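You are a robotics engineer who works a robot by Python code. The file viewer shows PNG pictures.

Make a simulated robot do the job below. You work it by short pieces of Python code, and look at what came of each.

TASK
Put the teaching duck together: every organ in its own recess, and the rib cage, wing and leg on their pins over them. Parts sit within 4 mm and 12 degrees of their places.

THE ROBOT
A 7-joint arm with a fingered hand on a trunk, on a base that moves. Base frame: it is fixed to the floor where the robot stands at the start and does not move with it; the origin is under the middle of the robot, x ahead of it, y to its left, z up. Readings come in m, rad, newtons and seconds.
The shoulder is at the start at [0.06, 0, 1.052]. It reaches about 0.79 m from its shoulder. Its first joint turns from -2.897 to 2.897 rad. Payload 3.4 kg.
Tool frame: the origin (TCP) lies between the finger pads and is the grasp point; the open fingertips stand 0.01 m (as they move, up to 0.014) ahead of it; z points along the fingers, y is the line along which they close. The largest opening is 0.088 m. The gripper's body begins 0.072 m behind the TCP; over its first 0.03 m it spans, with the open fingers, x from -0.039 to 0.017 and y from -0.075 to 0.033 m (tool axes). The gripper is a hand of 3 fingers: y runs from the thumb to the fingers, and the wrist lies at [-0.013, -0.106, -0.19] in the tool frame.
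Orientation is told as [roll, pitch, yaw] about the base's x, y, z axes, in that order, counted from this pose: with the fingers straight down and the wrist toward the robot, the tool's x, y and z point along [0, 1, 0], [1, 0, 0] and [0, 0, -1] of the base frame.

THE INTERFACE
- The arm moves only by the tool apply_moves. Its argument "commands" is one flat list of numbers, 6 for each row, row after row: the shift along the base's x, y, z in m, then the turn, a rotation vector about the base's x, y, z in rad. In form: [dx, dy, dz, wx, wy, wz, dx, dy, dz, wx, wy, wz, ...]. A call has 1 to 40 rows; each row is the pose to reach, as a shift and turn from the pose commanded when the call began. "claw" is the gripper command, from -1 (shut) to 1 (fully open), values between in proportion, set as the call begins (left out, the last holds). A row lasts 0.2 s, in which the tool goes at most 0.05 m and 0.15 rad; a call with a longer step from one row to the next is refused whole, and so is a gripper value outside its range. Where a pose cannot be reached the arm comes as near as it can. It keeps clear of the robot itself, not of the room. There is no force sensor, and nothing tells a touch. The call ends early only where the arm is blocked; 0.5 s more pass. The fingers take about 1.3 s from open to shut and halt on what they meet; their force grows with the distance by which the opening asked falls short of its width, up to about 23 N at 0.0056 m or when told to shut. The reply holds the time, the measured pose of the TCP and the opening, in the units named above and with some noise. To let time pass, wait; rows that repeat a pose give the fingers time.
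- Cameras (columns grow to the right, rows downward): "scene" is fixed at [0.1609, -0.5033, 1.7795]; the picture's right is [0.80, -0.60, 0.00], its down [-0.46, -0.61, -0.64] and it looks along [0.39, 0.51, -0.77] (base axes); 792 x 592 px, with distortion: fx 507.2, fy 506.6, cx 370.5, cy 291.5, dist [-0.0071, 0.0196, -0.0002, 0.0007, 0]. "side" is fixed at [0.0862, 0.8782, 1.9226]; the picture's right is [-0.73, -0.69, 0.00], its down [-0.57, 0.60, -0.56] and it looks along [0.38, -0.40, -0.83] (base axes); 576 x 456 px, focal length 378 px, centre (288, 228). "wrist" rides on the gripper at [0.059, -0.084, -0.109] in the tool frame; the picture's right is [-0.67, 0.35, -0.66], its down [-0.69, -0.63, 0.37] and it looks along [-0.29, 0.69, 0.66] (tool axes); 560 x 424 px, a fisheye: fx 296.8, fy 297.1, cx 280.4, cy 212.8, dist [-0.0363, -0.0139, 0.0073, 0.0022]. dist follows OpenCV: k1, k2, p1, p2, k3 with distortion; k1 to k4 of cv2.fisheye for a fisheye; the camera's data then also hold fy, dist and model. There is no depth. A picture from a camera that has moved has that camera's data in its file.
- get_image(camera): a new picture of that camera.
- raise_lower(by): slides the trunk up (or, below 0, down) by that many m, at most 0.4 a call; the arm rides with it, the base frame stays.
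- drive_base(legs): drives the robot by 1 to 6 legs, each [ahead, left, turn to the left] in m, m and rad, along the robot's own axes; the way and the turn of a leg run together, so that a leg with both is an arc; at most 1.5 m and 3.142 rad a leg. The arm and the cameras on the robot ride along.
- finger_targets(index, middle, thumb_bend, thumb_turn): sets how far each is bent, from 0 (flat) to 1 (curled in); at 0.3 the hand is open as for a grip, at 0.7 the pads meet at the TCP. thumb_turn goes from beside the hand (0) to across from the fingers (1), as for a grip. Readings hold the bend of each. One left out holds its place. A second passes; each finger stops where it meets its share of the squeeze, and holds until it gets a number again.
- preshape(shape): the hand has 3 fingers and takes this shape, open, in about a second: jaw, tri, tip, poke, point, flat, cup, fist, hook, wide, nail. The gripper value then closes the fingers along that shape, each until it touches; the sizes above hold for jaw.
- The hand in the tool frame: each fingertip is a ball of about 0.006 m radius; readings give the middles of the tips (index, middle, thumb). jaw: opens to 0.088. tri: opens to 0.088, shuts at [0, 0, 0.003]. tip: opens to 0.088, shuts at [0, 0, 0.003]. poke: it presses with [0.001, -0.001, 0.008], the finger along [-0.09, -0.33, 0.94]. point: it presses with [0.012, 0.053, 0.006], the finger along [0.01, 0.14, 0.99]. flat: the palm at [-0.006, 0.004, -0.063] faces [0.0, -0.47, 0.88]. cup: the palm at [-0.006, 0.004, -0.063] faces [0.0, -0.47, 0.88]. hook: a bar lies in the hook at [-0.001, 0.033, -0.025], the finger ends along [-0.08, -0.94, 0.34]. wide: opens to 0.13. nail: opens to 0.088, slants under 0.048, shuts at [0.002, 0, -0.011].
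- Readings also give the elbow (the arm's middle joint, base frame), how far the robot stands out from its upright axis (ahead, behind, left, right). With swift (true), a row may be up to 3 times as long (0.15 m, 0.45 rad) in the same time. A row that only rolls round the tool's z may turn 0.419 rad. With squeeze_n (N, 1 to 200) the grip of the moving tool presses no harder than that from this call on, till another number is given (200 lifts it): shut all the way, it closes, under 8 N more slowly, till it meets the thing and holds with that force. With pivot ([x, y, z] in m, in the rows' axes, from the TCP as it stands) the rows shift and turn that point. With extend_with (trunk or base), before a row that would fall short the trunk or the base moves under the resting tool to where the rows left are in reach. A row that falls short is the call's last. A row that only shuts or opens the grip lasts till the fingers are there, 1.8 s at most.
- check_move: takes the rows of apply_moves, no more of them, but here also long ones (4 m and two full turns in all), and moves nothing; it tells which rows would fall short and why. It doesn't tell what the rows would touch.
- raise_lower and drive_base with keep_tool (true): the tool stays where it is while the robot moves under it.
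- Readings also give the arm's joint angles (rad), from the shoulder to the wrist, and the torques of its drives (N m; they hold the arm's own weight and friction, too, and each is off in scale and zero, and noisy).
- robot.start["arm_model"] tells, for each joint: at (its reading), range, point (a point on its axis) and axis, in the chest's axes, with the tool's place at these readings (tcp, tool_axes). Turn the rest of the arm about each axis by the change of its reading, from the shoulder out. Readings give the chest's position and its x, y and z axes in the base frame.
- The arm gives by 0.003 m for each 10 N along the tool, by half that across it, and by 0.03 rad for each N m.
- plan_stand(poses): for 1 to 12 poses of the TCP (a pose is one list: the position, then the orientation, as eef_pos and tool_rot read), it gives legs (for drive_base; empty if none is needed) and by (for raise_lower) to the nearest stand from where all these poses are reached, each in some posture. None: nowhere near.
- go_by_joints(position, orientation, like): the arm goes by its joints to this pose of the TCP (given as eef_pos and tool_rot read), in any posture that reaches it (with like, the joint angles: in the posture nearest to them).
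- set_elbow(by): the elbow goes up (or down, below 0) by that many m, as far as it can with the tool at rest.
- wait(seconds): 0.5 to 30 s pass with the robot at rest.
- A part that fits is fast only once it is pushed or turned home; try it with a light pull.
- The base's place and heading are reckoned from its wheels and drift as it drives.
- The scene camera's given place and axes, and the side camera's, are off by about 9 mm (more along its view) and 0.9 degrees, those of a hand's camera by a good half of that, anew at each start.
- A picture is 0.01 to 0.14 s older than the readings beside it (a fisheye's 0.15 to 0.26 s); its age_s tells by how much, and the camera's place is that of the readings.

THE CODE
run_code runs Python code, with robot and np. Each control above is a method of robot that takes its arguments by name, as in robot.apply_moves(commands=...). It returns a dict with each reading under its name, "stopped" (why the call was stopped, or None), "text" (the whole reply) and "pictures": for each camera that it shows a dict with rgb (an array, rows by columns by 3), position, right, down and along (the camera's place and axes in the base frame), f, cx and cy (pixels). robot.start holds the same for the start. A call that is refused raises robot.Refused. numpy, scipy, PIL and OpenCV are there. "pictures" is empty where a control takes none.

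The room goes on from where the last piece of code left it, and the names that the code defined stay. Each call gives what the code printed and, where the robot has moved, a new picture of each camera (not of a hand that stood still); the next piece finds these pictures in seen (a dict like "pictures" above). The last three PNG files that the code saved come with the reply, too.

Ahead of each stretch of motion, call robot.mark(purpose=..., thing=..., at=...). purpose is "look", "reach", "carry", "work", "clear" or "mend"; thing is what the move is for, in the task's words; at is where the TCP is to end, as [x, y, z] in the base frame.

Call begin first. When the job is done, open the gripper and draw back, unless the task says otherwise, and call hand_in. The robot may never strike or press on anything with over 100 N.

Request:
begin()

```text
The code runs in /workdir/runs/start0.
time: 0.0
eef_pos: [0.2852, -0.2703, 1.1512]
tool_rot: [-0.003, 0.0, 0.002]
width: 0.0875
shape: jaw
bend: [0.3, 0.3, 0.3, 0.97]
fingertips: [[0.0046, 0.049, 0.0016], [-0.0086, 0.0498, 0.0036], [-0.0006, -0.0497, 0.0006]]
joint angles: [1.201, -0.141, 0.024, 1.738, 0.614, 1.316, -1.265]
joint torques: [0.33, -4.66, 0.11, -5.14, 0.53, -0.14, 0.04]
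elbow: [0.0609, 0.0021, 1.3135]
trunk travel left (down, up): [-0.525, 0.065]
robot x, y, heading: [-0.0018, 0.0007, 0.004]
stands out: [0.349, 0.245, 0.237, 0.328]
chest position: [-0.0001, 0.0015, 1.0521]
chest axes: [[1.0, 0.0, 0.0007], [0.0, 1.0, -0.0002], [-0.0007, 0.0002, 1.0]]
at 0 s; pictures: scene, wrist, side
```

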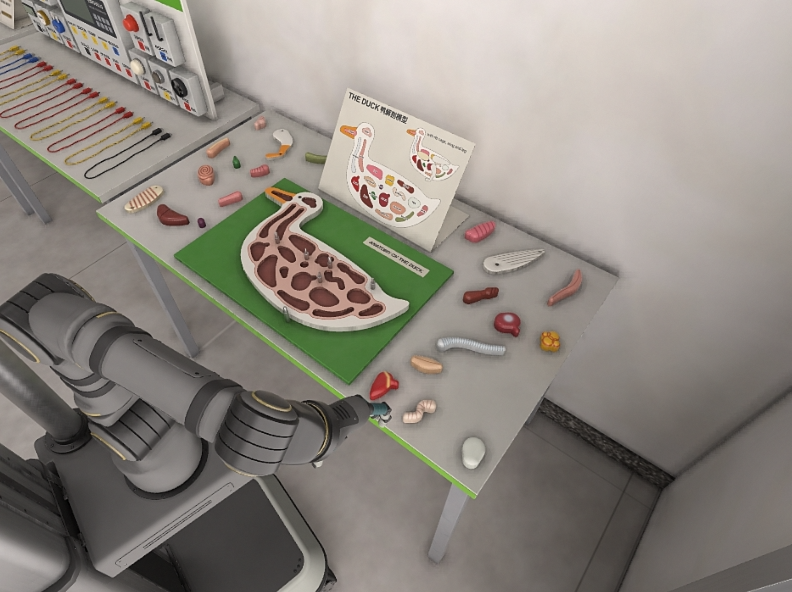

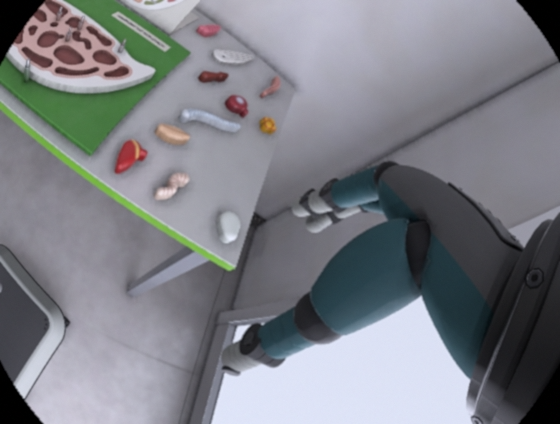

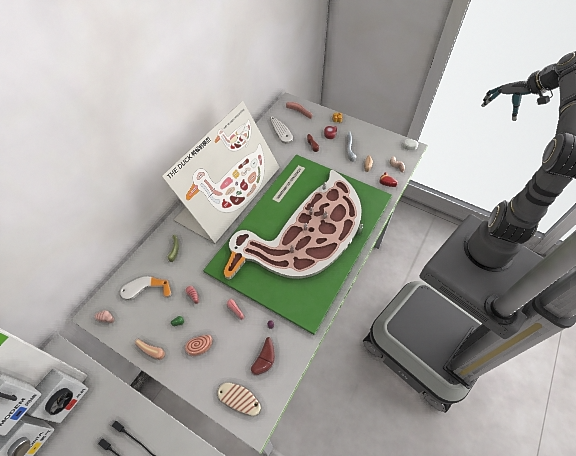

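```python
import cv2, numpy as np
from PIL import Image
print(robot.start.keys())
P=robot.start['pictures']
for k,v in P.items():
    print(k,{a:(b if a!='rgb' else b.shape) for a,b in v.items()})
print(robot.start['arm_model'])
def save(name,img,box=None,s=3):
    if box: img=img[box[1]:box[3],box[0]:box[2]]
    Image.fromarray(cv2.resize(np.ascontiguousarray(img),None,fx=s,fy=s,interpolation=cv2.INTER_CUBIC)).save(name)
save('a.png',P['scene']['rgb'],(220,70,490,350),4)
save('b.png',P['side']['rgb'],(140,80,440,350),4)
save('c.png',P['scene']['rgb'],(80,90,360,270),4)
```

```text
dict_keys(['stopped', 'text', 'time', 'eef_pos', 'tool_rot', 'width', 'shape', 'bend', 'fingertips', 'joint angles', 'joint torques', 'elbow', 'trunk travel left (down, up)', 'robot x, y, heading', 'stands out', 'chest position', 'chest axes', 'pictures', 'arm_model'])
scene {'position': array([ 0.1609, -0.5033,  1.7795]), 'right': array([ 0.7974, -0.6035,  0.    ]), 'down': array([-0.4639, -0.613 , -0.6396]), 'along': array([ 0.3859,  0.51  , -0.7687]), 'f': 507.2, 'cx': 370.5, 'cy': 291.5, 'fy': 506.6, 'dist': array([-0.0071,  0.0196, -0.0002,  0.0007,  0.    ]), 'model': 'radial', 'age_s': 0.044, 'rgb': (592, 792, 3)}
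wrist {'position': array([ 0.202 , -0.2134,  1.2611]), 'right': array([ 0.3498, -0.6686,  0.6562]), 'down': array([-0.6281, -0.6871, -0.3652]), 'along': array([ 0.6951, -0.2843, -0.6603]), 'f': 296.8, 'cx': 280.4, 'cy': 212.8, 'fy': 297.1, 'dist': array([-0.0363, -0.0139,  0.0073,  0.0022]), 'model': 'fisheye', 'age_s': 0.176, 'rgb': (424, 560, 3)}
side {'position': array([0.0862, 0.8782, 1.9226]), 'right': array([-0.7258, -0.6879,  0.    ]), 'down': array([-0.5719,  0.6034, -0.5557]), 'along': array([ 0.3822, -0.4033, -0.8314]), 'f': 378.3, 'cx': 288.0, 'cy': 228.0, 'age_s': 0.029, 'rgb': (456, 576, 3)}
{'at': [1.20026, -0.14207, 0.02531, 1.73765, 0.61436, 1.3165, -1.26536], 'range': [[-2.86234, 2.86234], [-1.46608, 2.05949], [-2.56563, 2.56563], [0.03491, 2.56563], [-2.86234, 2.86234], [-2.00713, 2.00713], [-3.00197, 3.00197]], 'point': [[0.0607, -0.0002, -0.1532], [0.0608, -0.0002, 0.0003], [0.0568, 0.0101, 0.0776], [0.0607, 0.0028, 0.2629], [0.0994, -0.0896, 0.2946], [0.1807, -0.2845, 0.2893], [0.2228, -0.2845, 0.2334]], 'axis': [[-0.0007, 0.0002, -1.0], [0.9322, 0.362, -0.0006], [-0.0506, 0.1318, 0.99], [0.9228, 0.3852, -0.0042], [0.385, -0.9226, -0.0252], [0.7619, 0.3023, 0.5728], [0.6009, 0.0, -0.7993]], 'slides': [False, False, False, False, False, False, False], 'tcp': [0.2864, -0.2718, 0.0994], 'tool_axes': [[-0.0014, 1.0, -0.001], [1.0, 0.0014, -0.0011], [-0.0011, -0.001, -1.0]]}
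at 0 s; pictures: a.png, b.png, c.png
```

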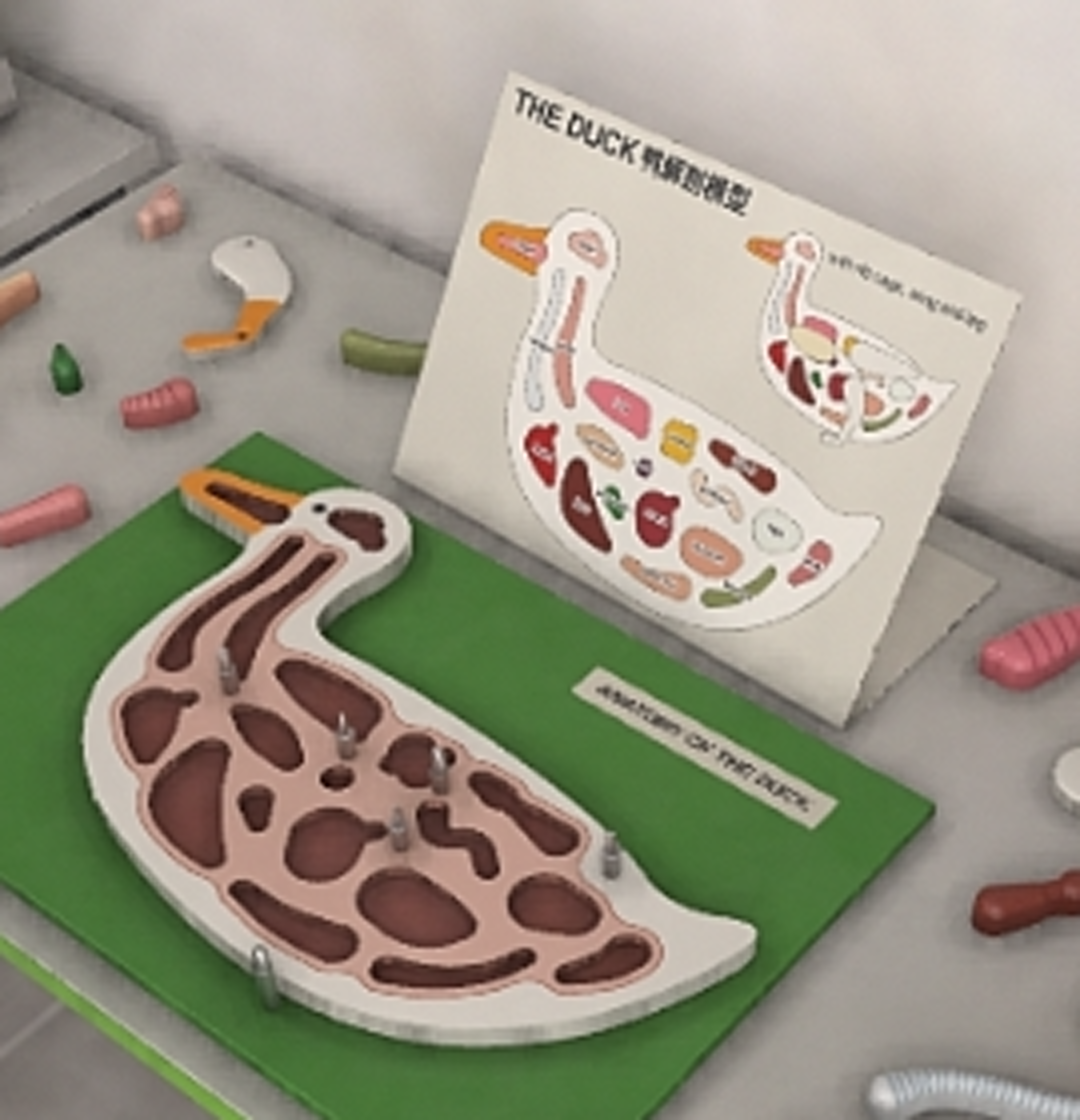

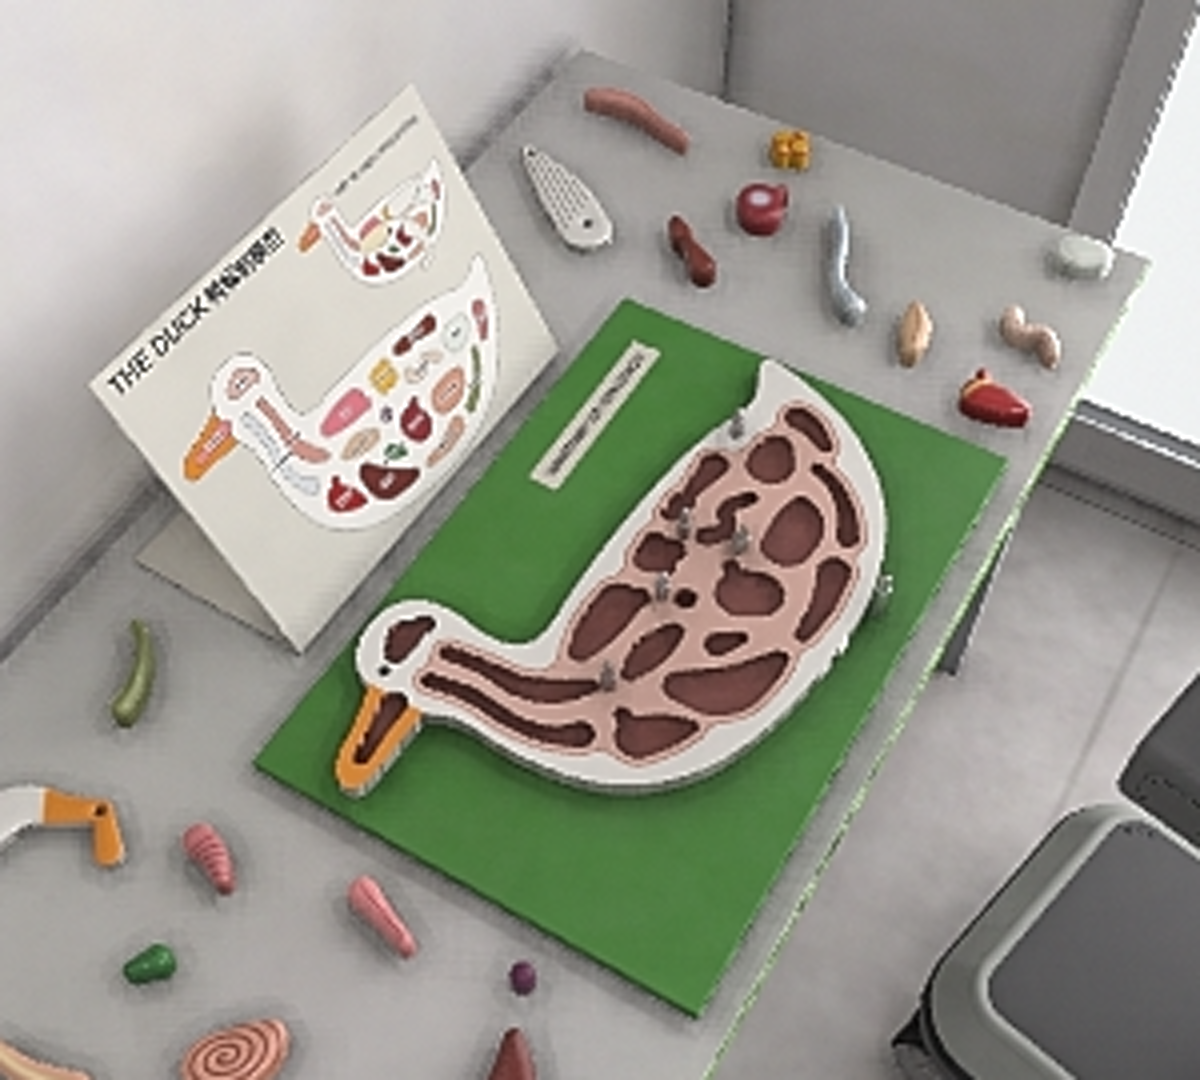

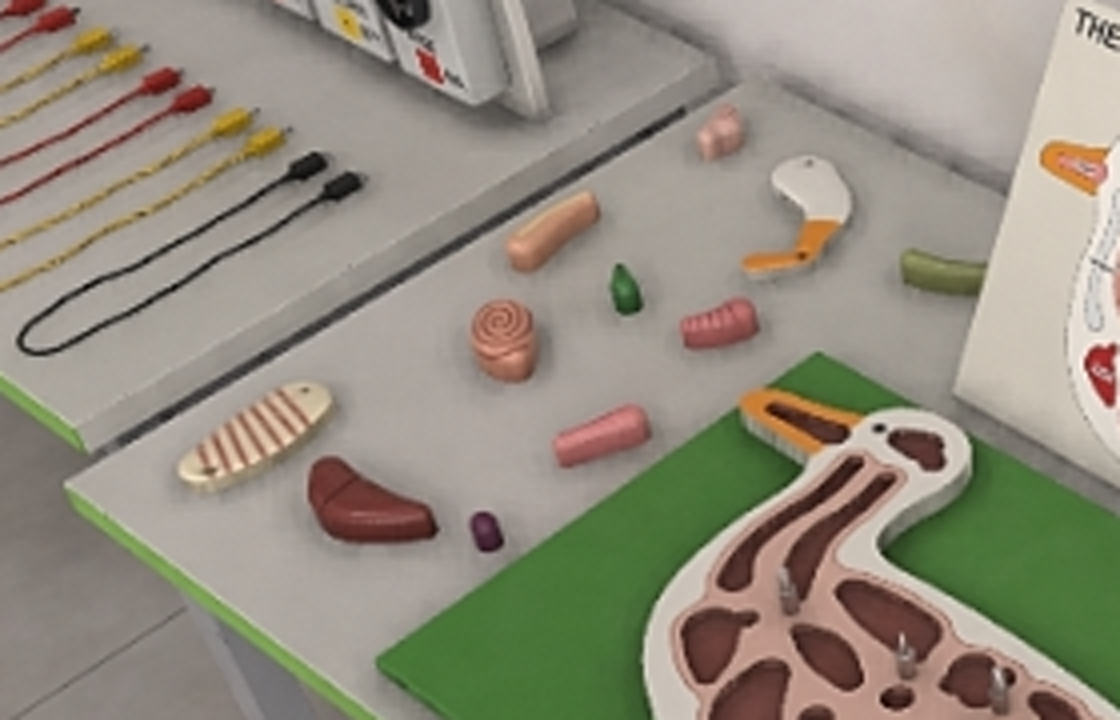

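```python
import time, pickle
print([m for m in dir(robot) if not m.startswith('_')])
def grab(cam,n=1):
    ims=[];
    for i in range(n):
        r=robot.get_image(camera=cam); p=r['pictures'][cam]; ims.append(p['rgb'].astype(np.float32))
    p=dict(p); p['rgb']=np.clip(np.mean(ims,0),0,255).round().astype(np.uint8); p['f32']=np.mean(ims,0); p['std']=float(np.std(ims,0).mean())
    p['r']={k:v for k,v in r.items() if k not in('pictures',)}
    return p
t=time.time()
S0={c:grab(c,8) for c in ['scene','side','wrist']}
print(time.time()-t,[S0[c]['std'] for c in S0])
print(S0['wrist']['r'])
save('a.png',S0['scene']['rgb'],(390,190,640,500),4)
save('b.png',S0['side']['rgb'],(70,220,330,456),4)
save('c.png',S0['side']['rgb'],(250,80,440,220),6)
```

```text
['Refused', 'start']
22.025445699691772 [0.6909341216087341, 0.6990858316421509, 6.086532115936279]
{'stopped': None, 'text': 'taken', 'taken': ''}
at 0 s; pictures: a.png, b.png, c.png
```

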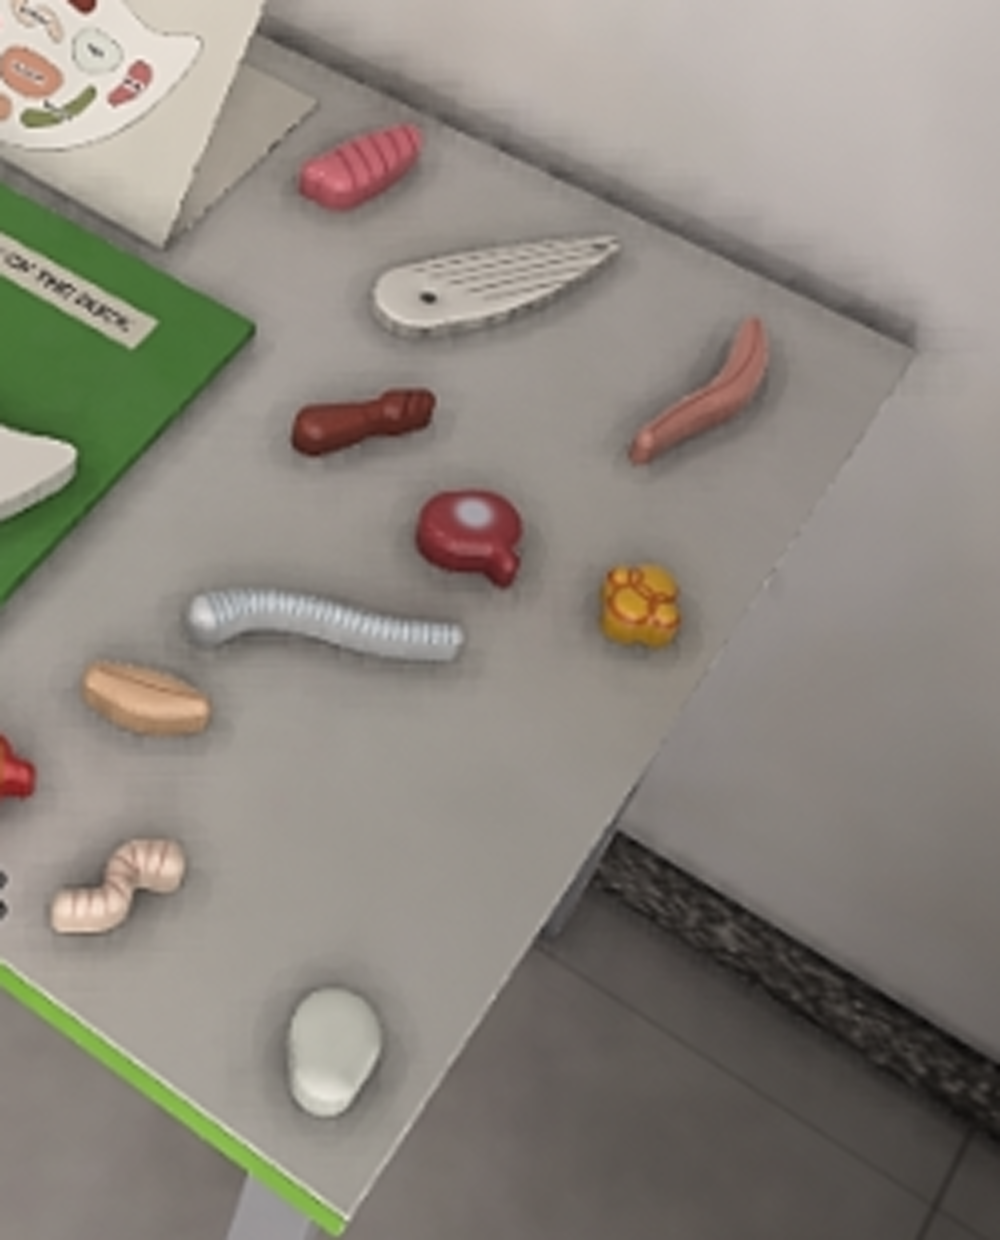

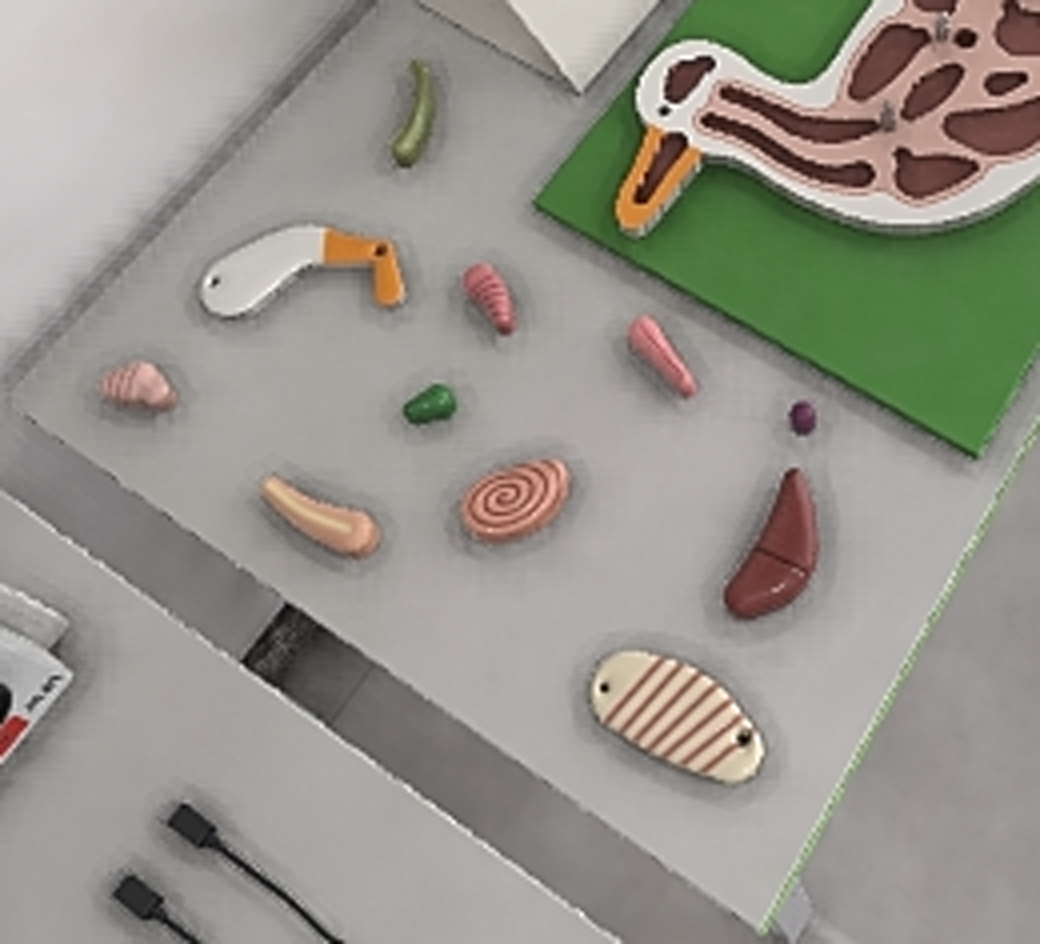

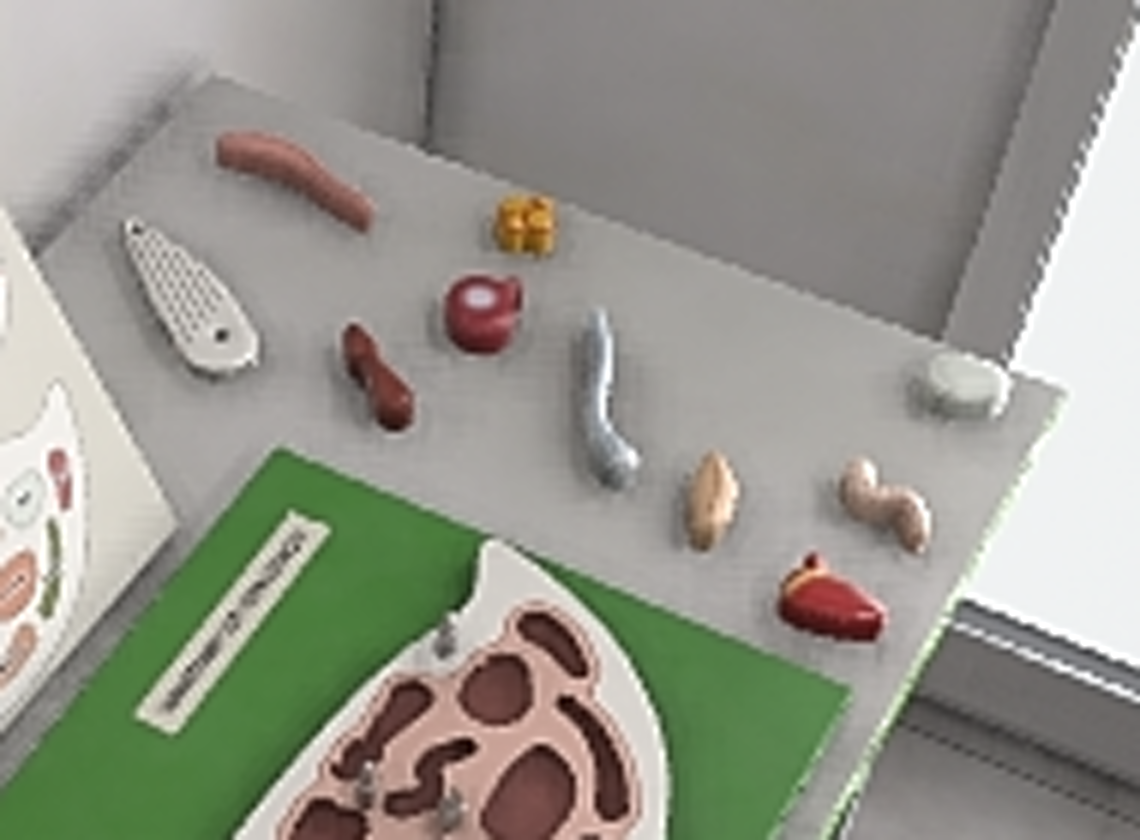

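```python
from scipy.spatial.transform import Rotation as Rot
from scipy.optimize import least_squares
class Cam:
    def __init__(s,p=None):
        if p is None: return
        s.C=np.array(p['position'],float); R=np.array([p['right'],p['down'],p['along']],float).T
        u,_,vt=np.linalg.svd(R); s.R=u@vt  # cam->world
        s.fx=p['f']; s.fy=p.get('fy',p['f']); s.cx=p['cx']; s.cy=p['cy']; s.model=p.get('model','pin'); s.dist=np.array(p.get('dist',np.zeros(5)),float)
    def copy(s):
        c=Cam(); c.__dict__=dict(s.__dict__); return c
    def proj(s,X):
        X=np.asarray(X,float); q=(X-s.C)@s.R
        if s.model=='fisheye':
            r=np.hypot(q[...,0],q[...,1])+1e-12; th=np.arctan2(r,q[...,2]); k=s.dist; t2=th*th
            td=th*(1+t2*(k[0]+t2*(k[1]+t2*(k[2]+t2*k[3]))))
            x=q[...,0]/r*td; y=q[...,1]/r*td
        else:
            a=q[...,0]/q[...,2]; b=q[...,1]/q[...,2]; k1,k2,p1,p2,k3=s.dist; r2=a*a+b*b
            g=1+r2*(k1+r2*(k2+r2*k3)); x=a*g+2*p1*a*b+p2*(r2+2*a*a); y=b*g+p1*(r2+2*b*b)+2*p2*a*b
        return np.stack([s.fx*x+s.cx,s.fy*y+s.cy],-1)
    def ray(s,uv):
        uv=np.asarray(uv,float); x=(uv[...,0]-s.cx)/s.fx; y=(uv[...,1]-s.cy)/s.fy
        if s.model=='fisheye':
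            td=np.hypot(x,y)+1e-12; th=td.copy(); k=s.dist
            for i in range(25):
                t2=th*th; th=td/(1+t2*(k[0]+t2*(k[1]+t2*(k[2]+t2*k[3]))))
            d=np.stack([x/td*np.sin(th),y/td*np.sin(th),np.cos(th)],-1)
        else:
            a,b=x.copy(),y.copy(); k1,k2,p1,p2,k3=s.dist
            for i in range(10):
                r2=a*a+b*b; g=1+r2*(k1+r2*(k2+r2*k3))
                a=(x-2*p1*a*b-p2*(r2+2*a*a))/g; b=(y-p1*(r2+2*b*b)-2*p2*a*b)/g
            d=np.stack([a,b,np.ones_like(a)],-1); d/=np.linalg.norm(d,axis=-1,keepdims=True)
        return d@s.R.T
    def onz(s,uv,z):
        d=s.ray(uv); t=(z-s.C[2])/d[...,2]; return s.C+d*t[...,None]
def tri(obs):
    A=np.zeros((3,3)); b=np.zeros(3)
    for c,uv in obs:
        d=c.ray(np.array(uv,float)); M=np.eye(3)-np.outer(d,d); A+=M; b+=M@c.C
    X=np.linalg.solve(A,b)
    return X,[np.round(c.proj(X)-uv,1) for c,uv in obs]
cs,cd,cw=Cam(S0['scene']),Cam(S0['side']),Cam(S0['wrist'])
np.set_printoptions(precision=4,suppress=True,linewidth=160)
pts={'bFL':((174.4,255.5),(314.3,333.8)),'bFR':((349,383),(391.5,194.3)),'bBR':((453.5,271.3),(296.3,154.6)),'bBL':((284.5,177.8),(203.5,270.6)),
'tFR':((475.5,494.5),(427.5,145)),'tBR':((618.5,277),(285,92)),'tFL':((96.2,211.5),(260.5,452.8)),
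'cardTL':((347.5,87.8),(162,176)),'cardTR':((475.5,143.5),(243,101)),'cardBL':((318.3,187.5),(214.8,242.8)),'cardBR':((431.5,251),(279,167))}
for k,(a,b) in pts.items(): print(k,*tri([(cs,a),(cd,b)]))
```

```text
bFL [0.2955 0.5573 0.8026] [array([-4.6,  2.9]), array([-3.5, -3.3])]
bFR [ 0.4366 -0.0414  0.8133] [array([-6. ,  5.1]), array([-3.2, -3.1])]
bBR [0.8325 0.0548 0.8196] [array([-4.3,  4.5]), array([-2.2, -3.2])]
bBL [0.6962 0.651  0.8119] [array([-2.8,  2.8]), array([-2.3, -2.8])]
tFR [ 0.4856 -0.3717  0.8063] [array([-8.2,  7.5]), array([-3.5, -3.5])]
tBR [ 1.146  -0.2084  0.8193] [array([-5.,  5.]), array([-1.7, -3.4])]
tFL [0.1905 0.8837 0.7865] [array([-3.7,  1.8]), array([-3.1, -3.3])]
cardTL [0.8972 0.5834 1.0646] [array([-2. ,  2.9]), array([-1.8, -2.6])]
cardTR [0.9784 0.1765 1.0697] [array([-3.5,  4.6]), array([-1.8, -3.5])]
cardBL [0.7543 0.5539 0.8081] [array([-2.9,  3. ]), array([-2.3, -2.8])]
cardBR [0.841  0.1469 0.8122] [array([-4.1,  4.4]), array([-2.3, -3.3])]
at 0 s; pictures: none, as the robot has not moved
```

```python
def grid(name,img,box,s=4,step=10,marks=None):
    im=cv2.resize(np.ascontiguousarray(img[box[1]:box[3],box[0]:box[2]]),None,fx=s,fy=s,interpolation=cv2.INTER_CUBIC)
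    f=lambda u,v:(int(round((u-box[0]+.5)*s-.5)),int(round((v-box[1]+.5)*s-.5)))
    for u in range((box[0]//step+1)*step,box[2],step):
        x=f(u,0)[0]; cv2.line(im,(x,0),(x,8),(255,255,0),1); cv2.putText(im,str(u),(x-12,20),0,0.38,(255,255,0),1)
    for v in range((box[1]//step+1)*step,box[3],step):
        y=f(0,v)[1]; cv2.line(im,(0,y),(8,y),(255,255,0),1); cv2.putText(im,str(v),(10,y+4),0,0.38,(255,255,0),1)
    if marks is not None:
        for m in marks: cv2.drawMarker(im,f(*m),(0,255,255),cv2.MARKER_CROSS,9,1)
    if name: Image.fromarray(im).save(name)
    return im
grid('a.png',S0['scene']['rgb'],(0,260,420,592),3,20)
grid('b.png',S0['side']['rgb'],(340,0,576,456),3,20)
grid('c.png',S0['wrist']['rgb'],(0,0,400,400),3,20)
```

```text
at 0 s; pictures: a.png, b.png, c.png
```

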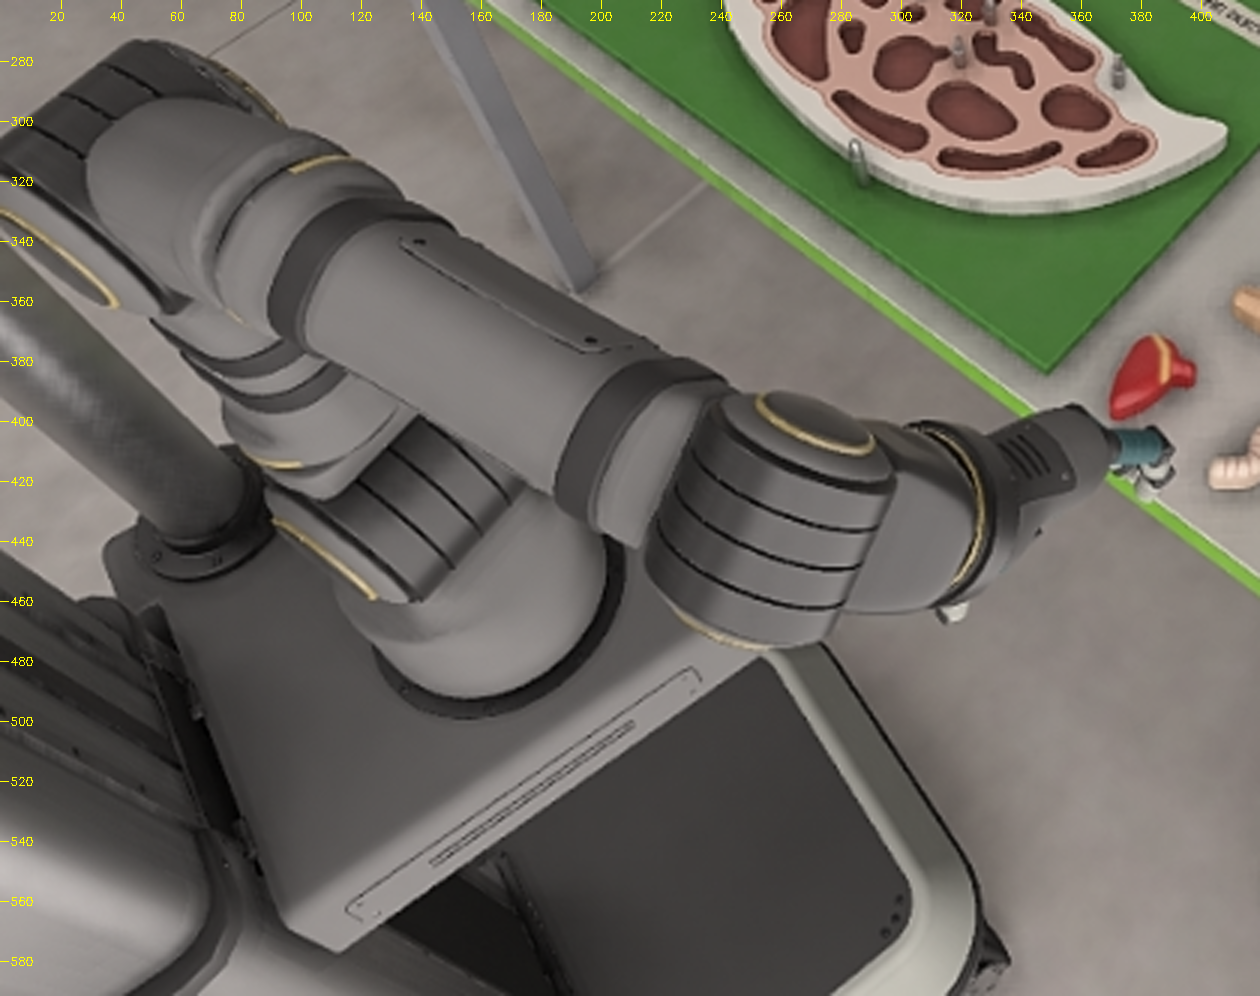

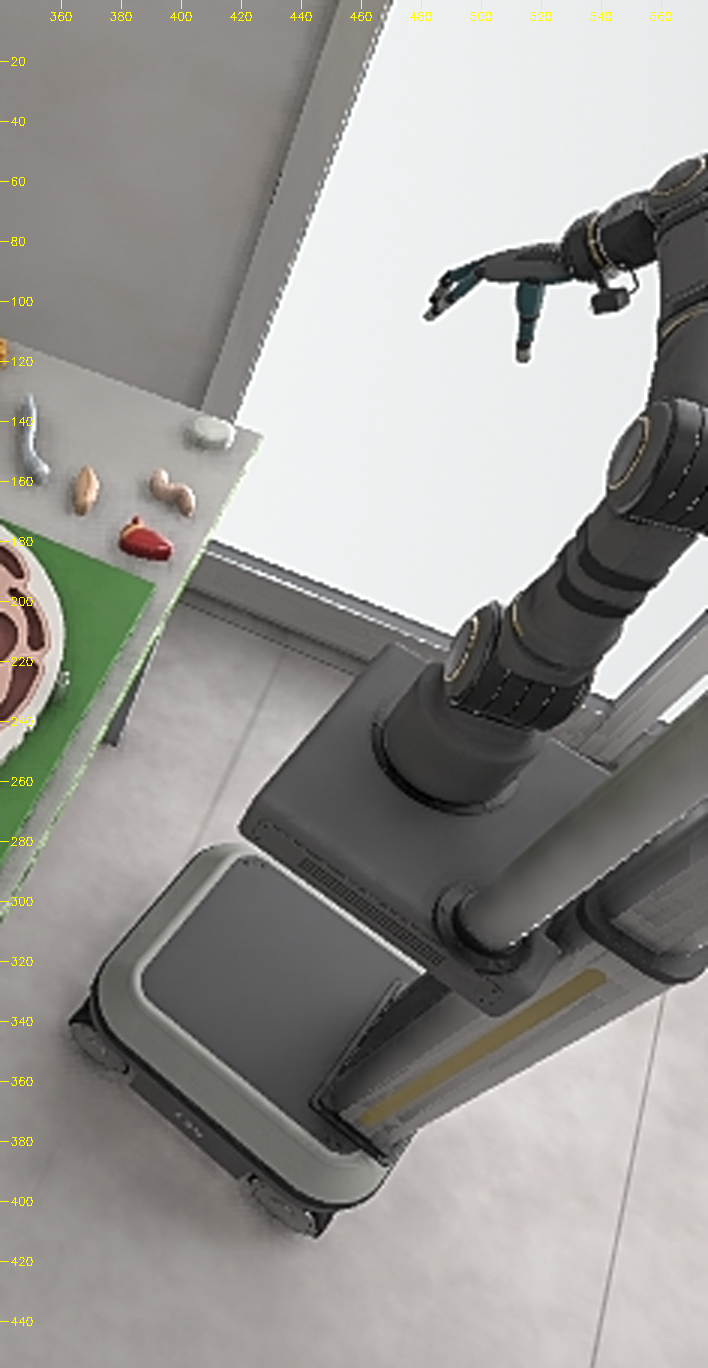

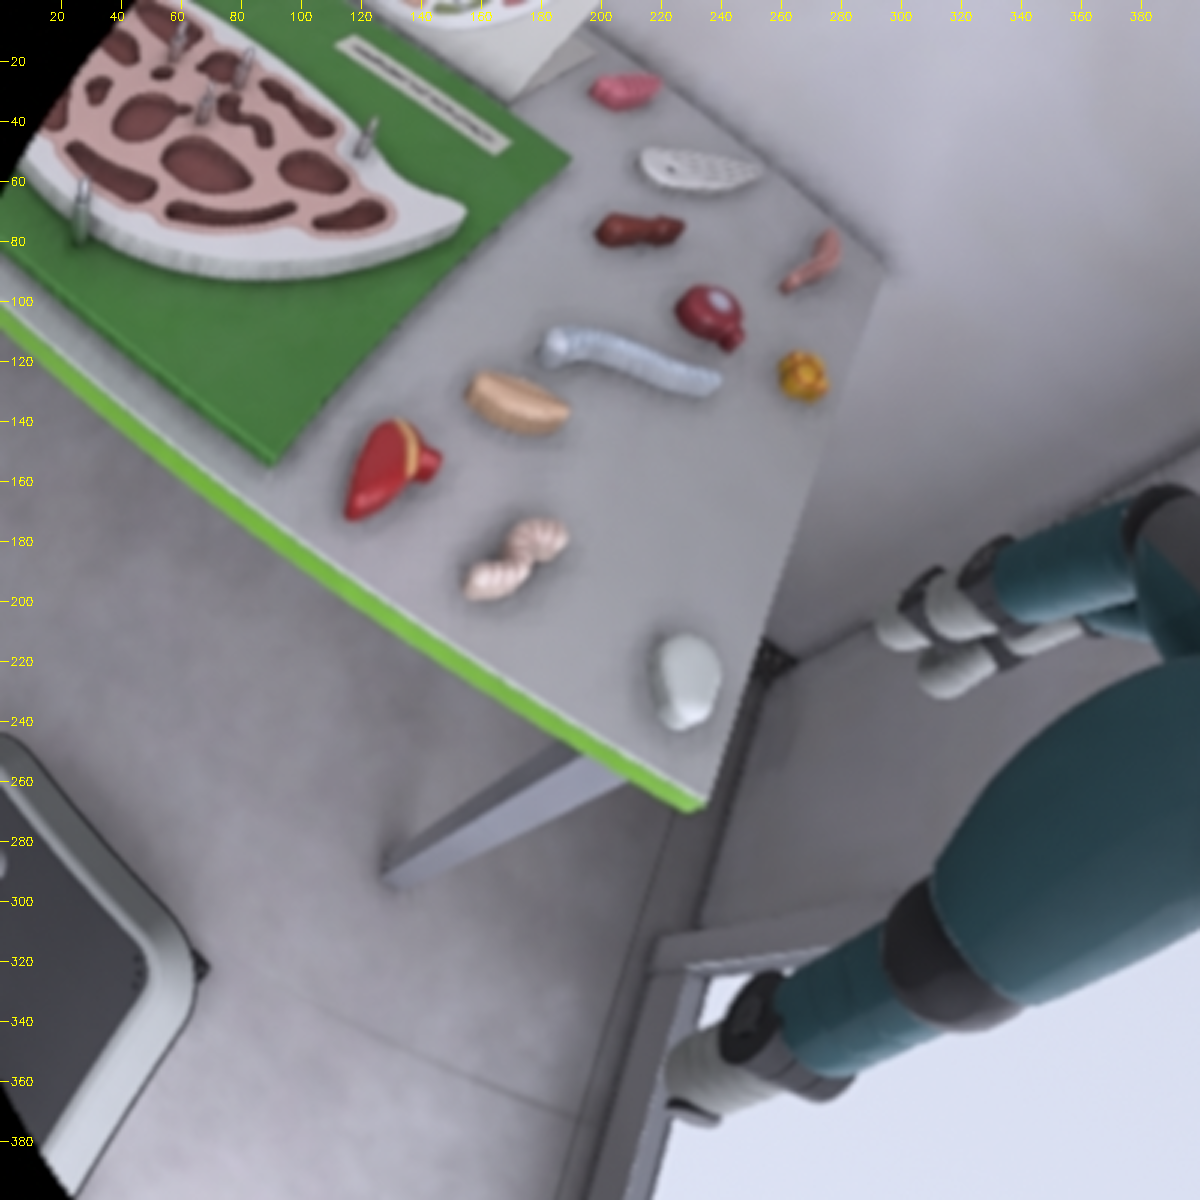

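```python
obs={'bFL':{'s':(174.4,255.5),'d':(314.3,333.8)},'bFR':{'s':(349,383),'d':(391.5,194.3),'w':(90.5,153)},'bBR':{'s':(453.5,271.3),'d':(296.3,154.6),'w':(190,52)},'bBL':{'s':(284.5,177.8),'d':(203.5,270.6)},
'tFR':{'s':(475.5,494.5),'d':(427.5,145),'w':(235,266)},'tBR':{'s':(618.5,277),'d':(285,92),'w':(295,88)},'tFL':{'s':(96.2,211.5),'d':(260.5,452.8)},
'cardTL':{'s':(347.5,87.8),'d':(162,176)},'cardTR':{'s':(475.5,143.5),'d':(243,101)},'cardBL':{'s':(318.3,187.5),'d':(214.8,242.8)},'cardBR':{'s':(431.5,251),'d':(279,167),'w':(169.5,33)},
'giz':{'s':(507.8,317.8),'d':(329.5,129.2),'w':(239.3,99.8)},'winghole':{'s':(496.6,264),'d':(286.4,135.5)},'eye':{'s':(299.5,196.8),'d':(235.5,247)},
'legR':{'s':(435,562),'w':(129,293)},'leghole':{'s':(280,153.5),'d':(164.6,282)}}
names=list(obs); base={'s':cs,'d':cd,'w':cw}
X0=np.array([tri([(base[c],uv) for c,uv in obs[n].items()])[0] for n in names])
def mod(c,p):
    c=c.copy(); c.C=c.C+p[:3]; c.R=Rot.from_rotvec(p[3:6]).as_matrix()@c.R; return c
def res(p):
    cams={k:mod(base[k],p[6*i:6*i+6]) for i,k in enumerate('sdw')}; X=p[18:].reshape(-1,3); r=[]
    for n,x in zip(names,X):
        for c,uv in obs[n].items(): r+=list((cams[c].proj(x)-uv)/(0.5 if n!='legR' else 3))
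    for i,sg in enumerate([1,1,.55]): r+=list(p[6*i:6*i+3]/(0.007*sg))+list(p[6*i+3:6*i+6]/(0.009*sg))
    D=dict(zip(names,X))
    for a in ['bFR','bBR','bBL']: r.append((D[a][2]-D['bFL'][2])/0.0005)
    for a in ['tBR','tFL']: r.append((D[a][2]-D['tFR'][2])/0.0005)
    r.append(D['legR'][2]/0.01)
    return np.array(r)
sol=least_squares(res,np.r_[np.zeros(18),X0.ravel()],loss='soft_l1')
print(sol.cost,sol.x[:18].reshape(3,6))
D=dict(zip(names,sol.x[18:].reshape(-1,3)))
for n in names: print(n,D[n])
cs1,cd1,cw1=[mod(base[k],sol.x[6*i:6*i+6]) for i,k in enumerate('sdw')]
for a,b in [('bFL','bFR'),('bBL','bBR'),('bBR','bFR'),('bBL','bFL'),('tFL','tFR'),('tBR','tFR')]:
    d=D[a]-D[b]; print(a,b,np.linalg.norm(d),np.degrees(np.arctan2(d[1],d[0])))
def ortho(img,cam,z,x0,x1,y0,y1,res_,T=None):
    xs=np.arange(x1,x0,-res_); ys=np.arange(y1,y0,-res_)
    G=np.stack(np.broadcast_arrays(xs[:,None],ys[None,:],z),-1).astype(float)
    if T is not None: G=G@T[:3,:3].T+T[:3,3]
    uv=cam.proj(G).astype(np.float32)
    return cv2.remap(img,uv[...,0],uv[...,1],cv2.INTER_CUBIC)
a=ortho(S0['scene']['rgb'],cs1,D['tFR'][2]+0.012,-0.1,1.25,-0.5,1.15,0.0013)
Image.fromarray(a).save('a.png')
b=ortho(S0['side']['rgb'],cd1,D['tFR'][2]+0.012,-0.1,1.25,-0.5,1.15,0.0013)
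Image.fromarray(b).save('b.png')
for z in [0.75,0.8,0.85]:
    print(z,'scene',cs1.onz(np.array([[94,565],[112,577],[36,443]]),z),'side',cd1.onz(np.array([[470,214],[424,270],[420,277],[505,339]]),z))
```

```text
12.888778129983447 [[-0.0111 -0.0071  0.0063  0.004   0.0158 -0.0085]
 [ 0.0071 -0.0049  0.     -0.0012 -0.0013  0.0063]
 [ 0.0003  0.0039 -0.0014 -0.0004  0.0142  0.0051]]
bFL [0.2913 0.5546 0.8124]
bFR [ 0.4326 -0.0428  0.8124]
bBR [0.8341 0.0532 0.8125]
bBL [0.6934 0.6503 0.8125]
tFR [ 0.4843 -0.376   0.801 ]
tBR [ 1.1569 -0.2145  0.8011]
tFL [0.1866 0.8775 0.801 ]
cardTL [0.8985 0.5837 1.0622]
cardTR [0.9843 0.176  1.0625]
cardBL [0.752  0.5534 0.8077]
cardBR [0.8419 0.1461 0.8061]
giz [ 0.8219 -0.1405  0.8273]
winghole [0.938  0.0022 0.8133]
eye [0.6713 0.5241 0.8345]
legR [ 0.5069 -0.3326 -0.001 ]
leghole [0.7474 0.7634 0.8163]
bFL bFR 0.6138247369702038 103.3087227077935
bBL bBR 0.6135009281510237 103.25462475557218
bBR bFR 0.41278910632015103 13.434887992449463
bBL bFL 0.41336777873788144 13.389791148926538
tFL tFR 1.2884233823726627 103.36071262464806
tBR tFR 0.6916819183554409 13.5010454559826
0.75 scene [[-0.1419 -0.0282  0.75  ]
 [-0.1225 -0.0681  0.75  ]
 [-0.1628  0.2844  0.75  ]] side [[ 0.1802 -0.2231  0.75  ]
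 [ 0.1756  0.1054  0.75  ]
 [ 0.1708  0.1381  0.75  ]
 [-0.1387  0.138   0.75  ]]
0.8 scene [[-0.1278 -0.0515  0.8   ]
 [-0.1093 -0.0894  0.8   ]
 [-0.1478  0.246   0.8   ]] side [[ 0.1765 -0.1763  0.8   ]
 [ 0.1721  0.1382  0.8   ]
 [ 0.1675  0.1695  0.8   ]
 [-0.1288  0.1693  0.8   ]]
0.85 scene [[-0.1137 -0.0747  0.85  ]
 [-0.0962 -0.1108  0.85  ]
 [-0.1327  0.2076  0.85  ]] side [[ 0.1728 -0.1296  0.85  ]
 [ 0.1686  0.1709  0.85  ]
 [ 0.1642  0.2008  0.85  ]
 [-0.119   0.2007  0.85  ]]
at 0 s; pictures: a.png, b.png
```

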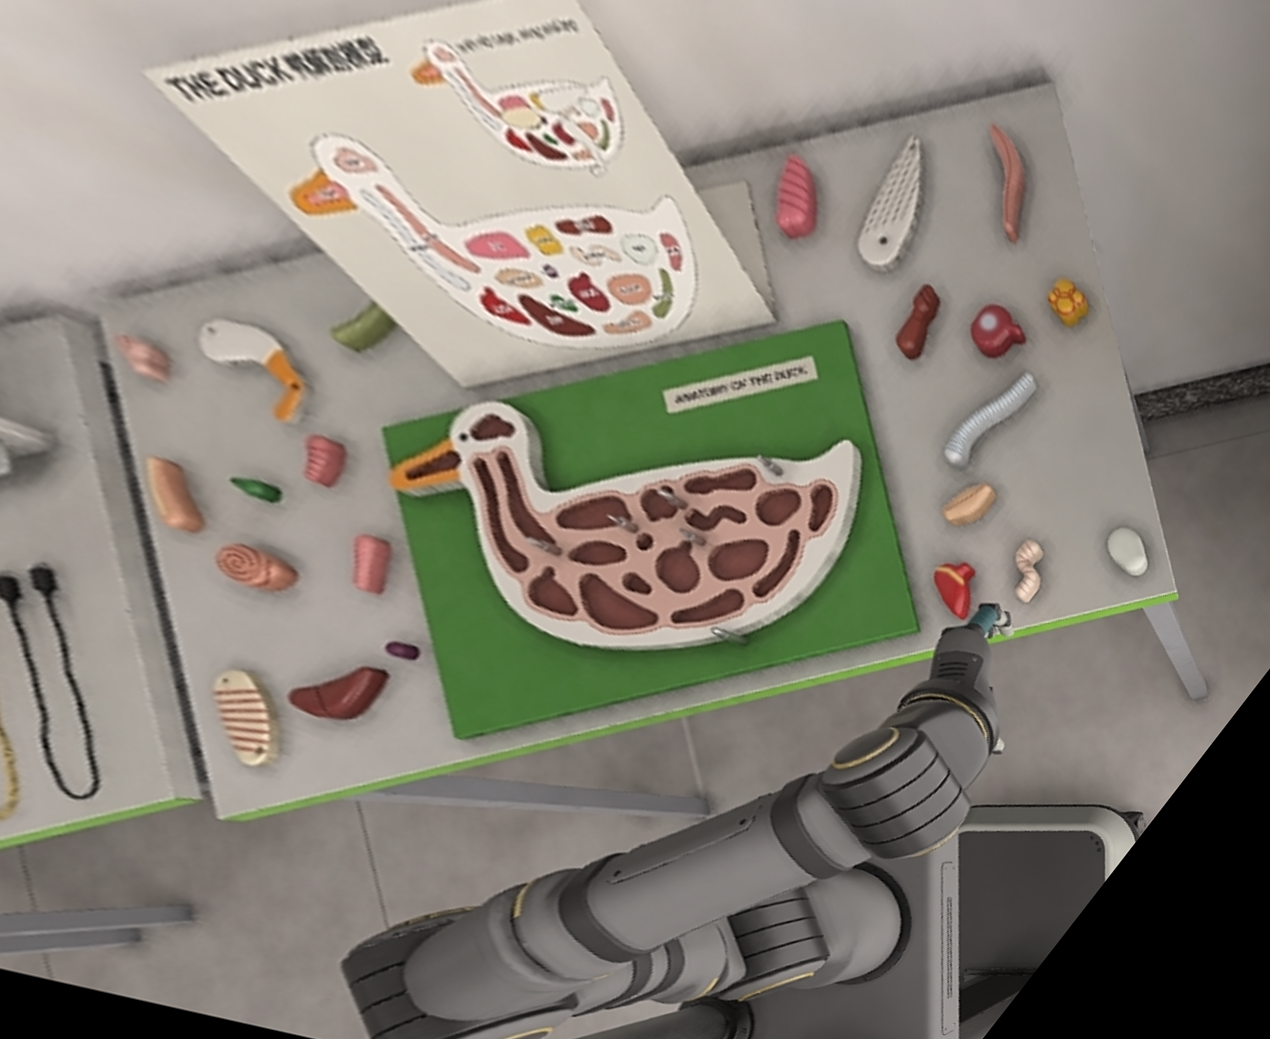

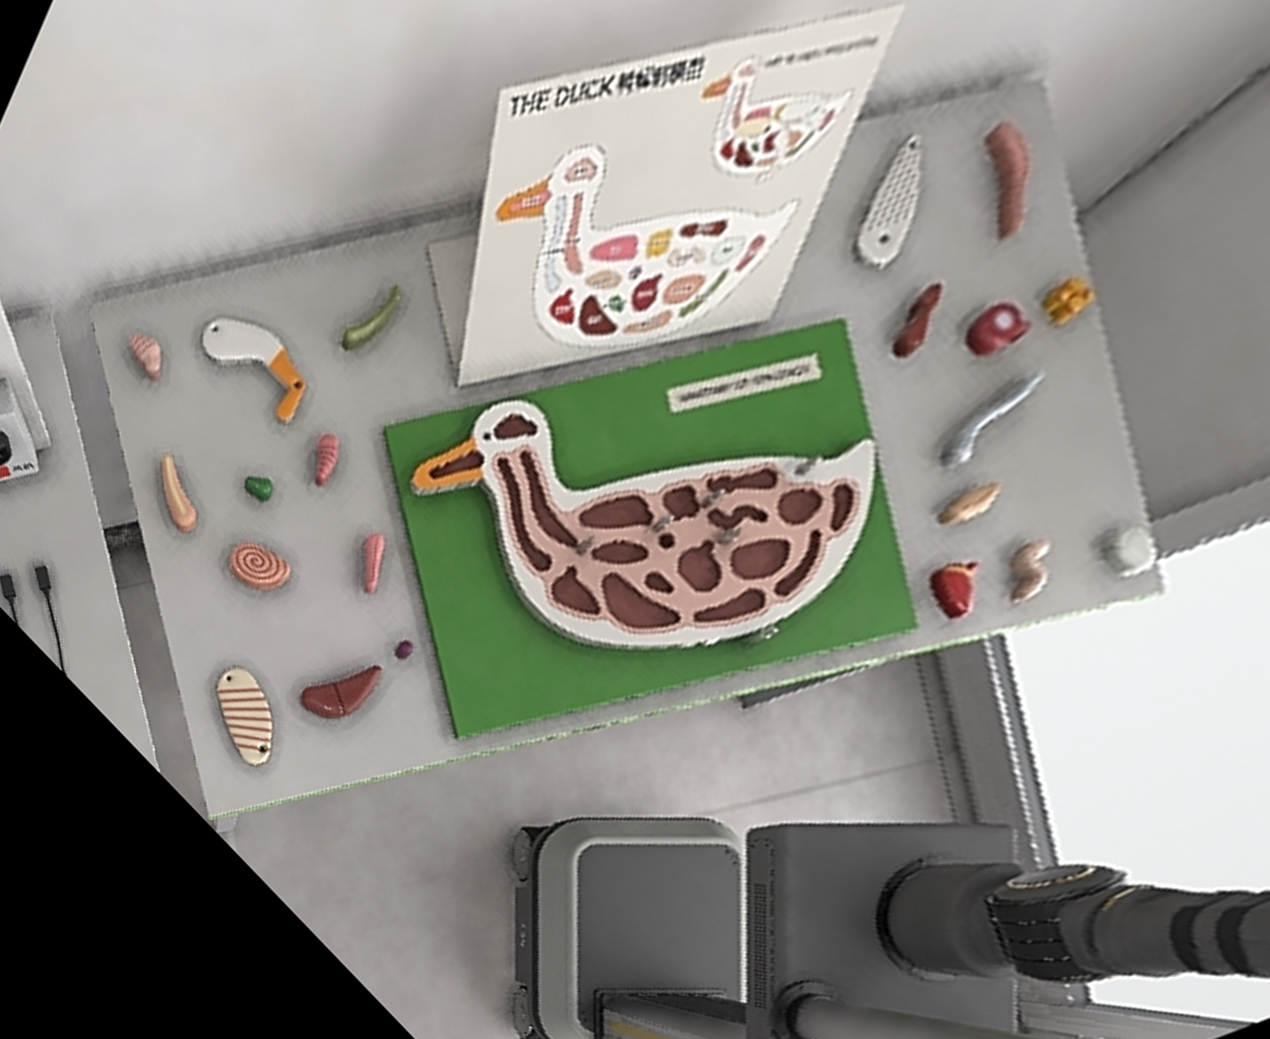

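```python
def T2(x,y,a,z=0):
    T=np.eye(4); T[:3,:3]=Rot.from_euler('z',a).as_matrix(); T[:3,3]=[x,y,z]; return T
o=(D['tFR']+D['tFL'])/2
TW=T2(o[0],o[1],np.radians(13.35))  # table frame -> start base frame
def xf(T,X): return np.asarray(X)@T[:3,:3].T+T[:3,3]
def camT(c,T):
    c=c.copy(); c.C=xf(T,c.C); c.R=T[:3,:3]@c.R; return c
iTW=np.linalg.inv(TW)
csW,cdW,cwW=[camT(c,iTW) for c in (cs1,cd1,cw1)]
for n in names: print(n,xf(iTW,D[n]))
def oimg(img,cam,z,box,r=0.0005,step=0.02,lab=True):
    x0,x1,y0,y1=box
    a=ortho(img,cam,z,x0,x1,y0,y1,r).copy()
    if lab:
        for y in np.arange(np.ceil(y0/step),y1/step)*step:
            c=int(round((y1-y)/r)); cv2.line(a,(c,0),(c,6),(255,255,0),1); cv2.putText(a,'%d'%round(y*1000),(c-14,18),0,0.36,(255,255,0),1)
        for x in np.arange(np.ceil(x0/step),x1/step)*step:
            c=int(round((x1-x)/r)); cv2.line(a,(0,c),(6,c),(255,255,0),1); cv2.putText(a,'%d'%round(x*1000),(8,c+4),0,0.36,(255,255,0),1)
    return a
DB=(0.05,0.46,-0.31,0.33)
Image.fromarray(oimg(S0['scene']['rgb'],csW,0.8345,DB)).save('a.png')
Image.fromarray(oimg(S0['side']['rgb'],cdW,0.8345,DB)).save('b.png')
# chart
A,B,C_=D['cardTL'],D['cardTR'],D['cardBL']
G=A+(B-A)*np.linspace(0,1,1260)[None,:,None]+(C_-A)*np.linspace(0,1,890)[:,None,None]
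uv=cs1.proj(G).astype(np.float32)
Image.fromarray(cv2.remap(S0['scene']['rgb'],uv[...,0],uv[...,1],cv2.INTER_LANCZOS4)).save('c.png')
```

```text
bFL [0.0271 0.3058 0.8124]
bFR [ 0.0267 -0.308   0.8124]
bBR [ 0.4395 -0.3074  0.8125]
bBL [0.4405 0.3061 0.8125]
tFR [ 0.0001 -0.6442  0.801 ]
tBR [ 0.6918 -0.6424  0.8011]
tFL [-0.0001  0.6442  0.801 ]
cardTL [0.6247 0.194  1.0622]
cardTR [ 0.614  -0.2225  1.0625]
cardBL [0.4751 0.1983 0.8077]
cardBR [ 0.4686 -0.2188  0.8061]
giz [ 0.383  -0.493   0.8273]
winghole [ 0.5289 -0.3809  0.8133]
eye [0.3899 0.1884 0.8345]
legR [ 0.032  -0.6072 -0.001 ]
leghole [0.5192 0.4037 0.8163]
at 0 s; pictures: a.png, b.png, c.png
```

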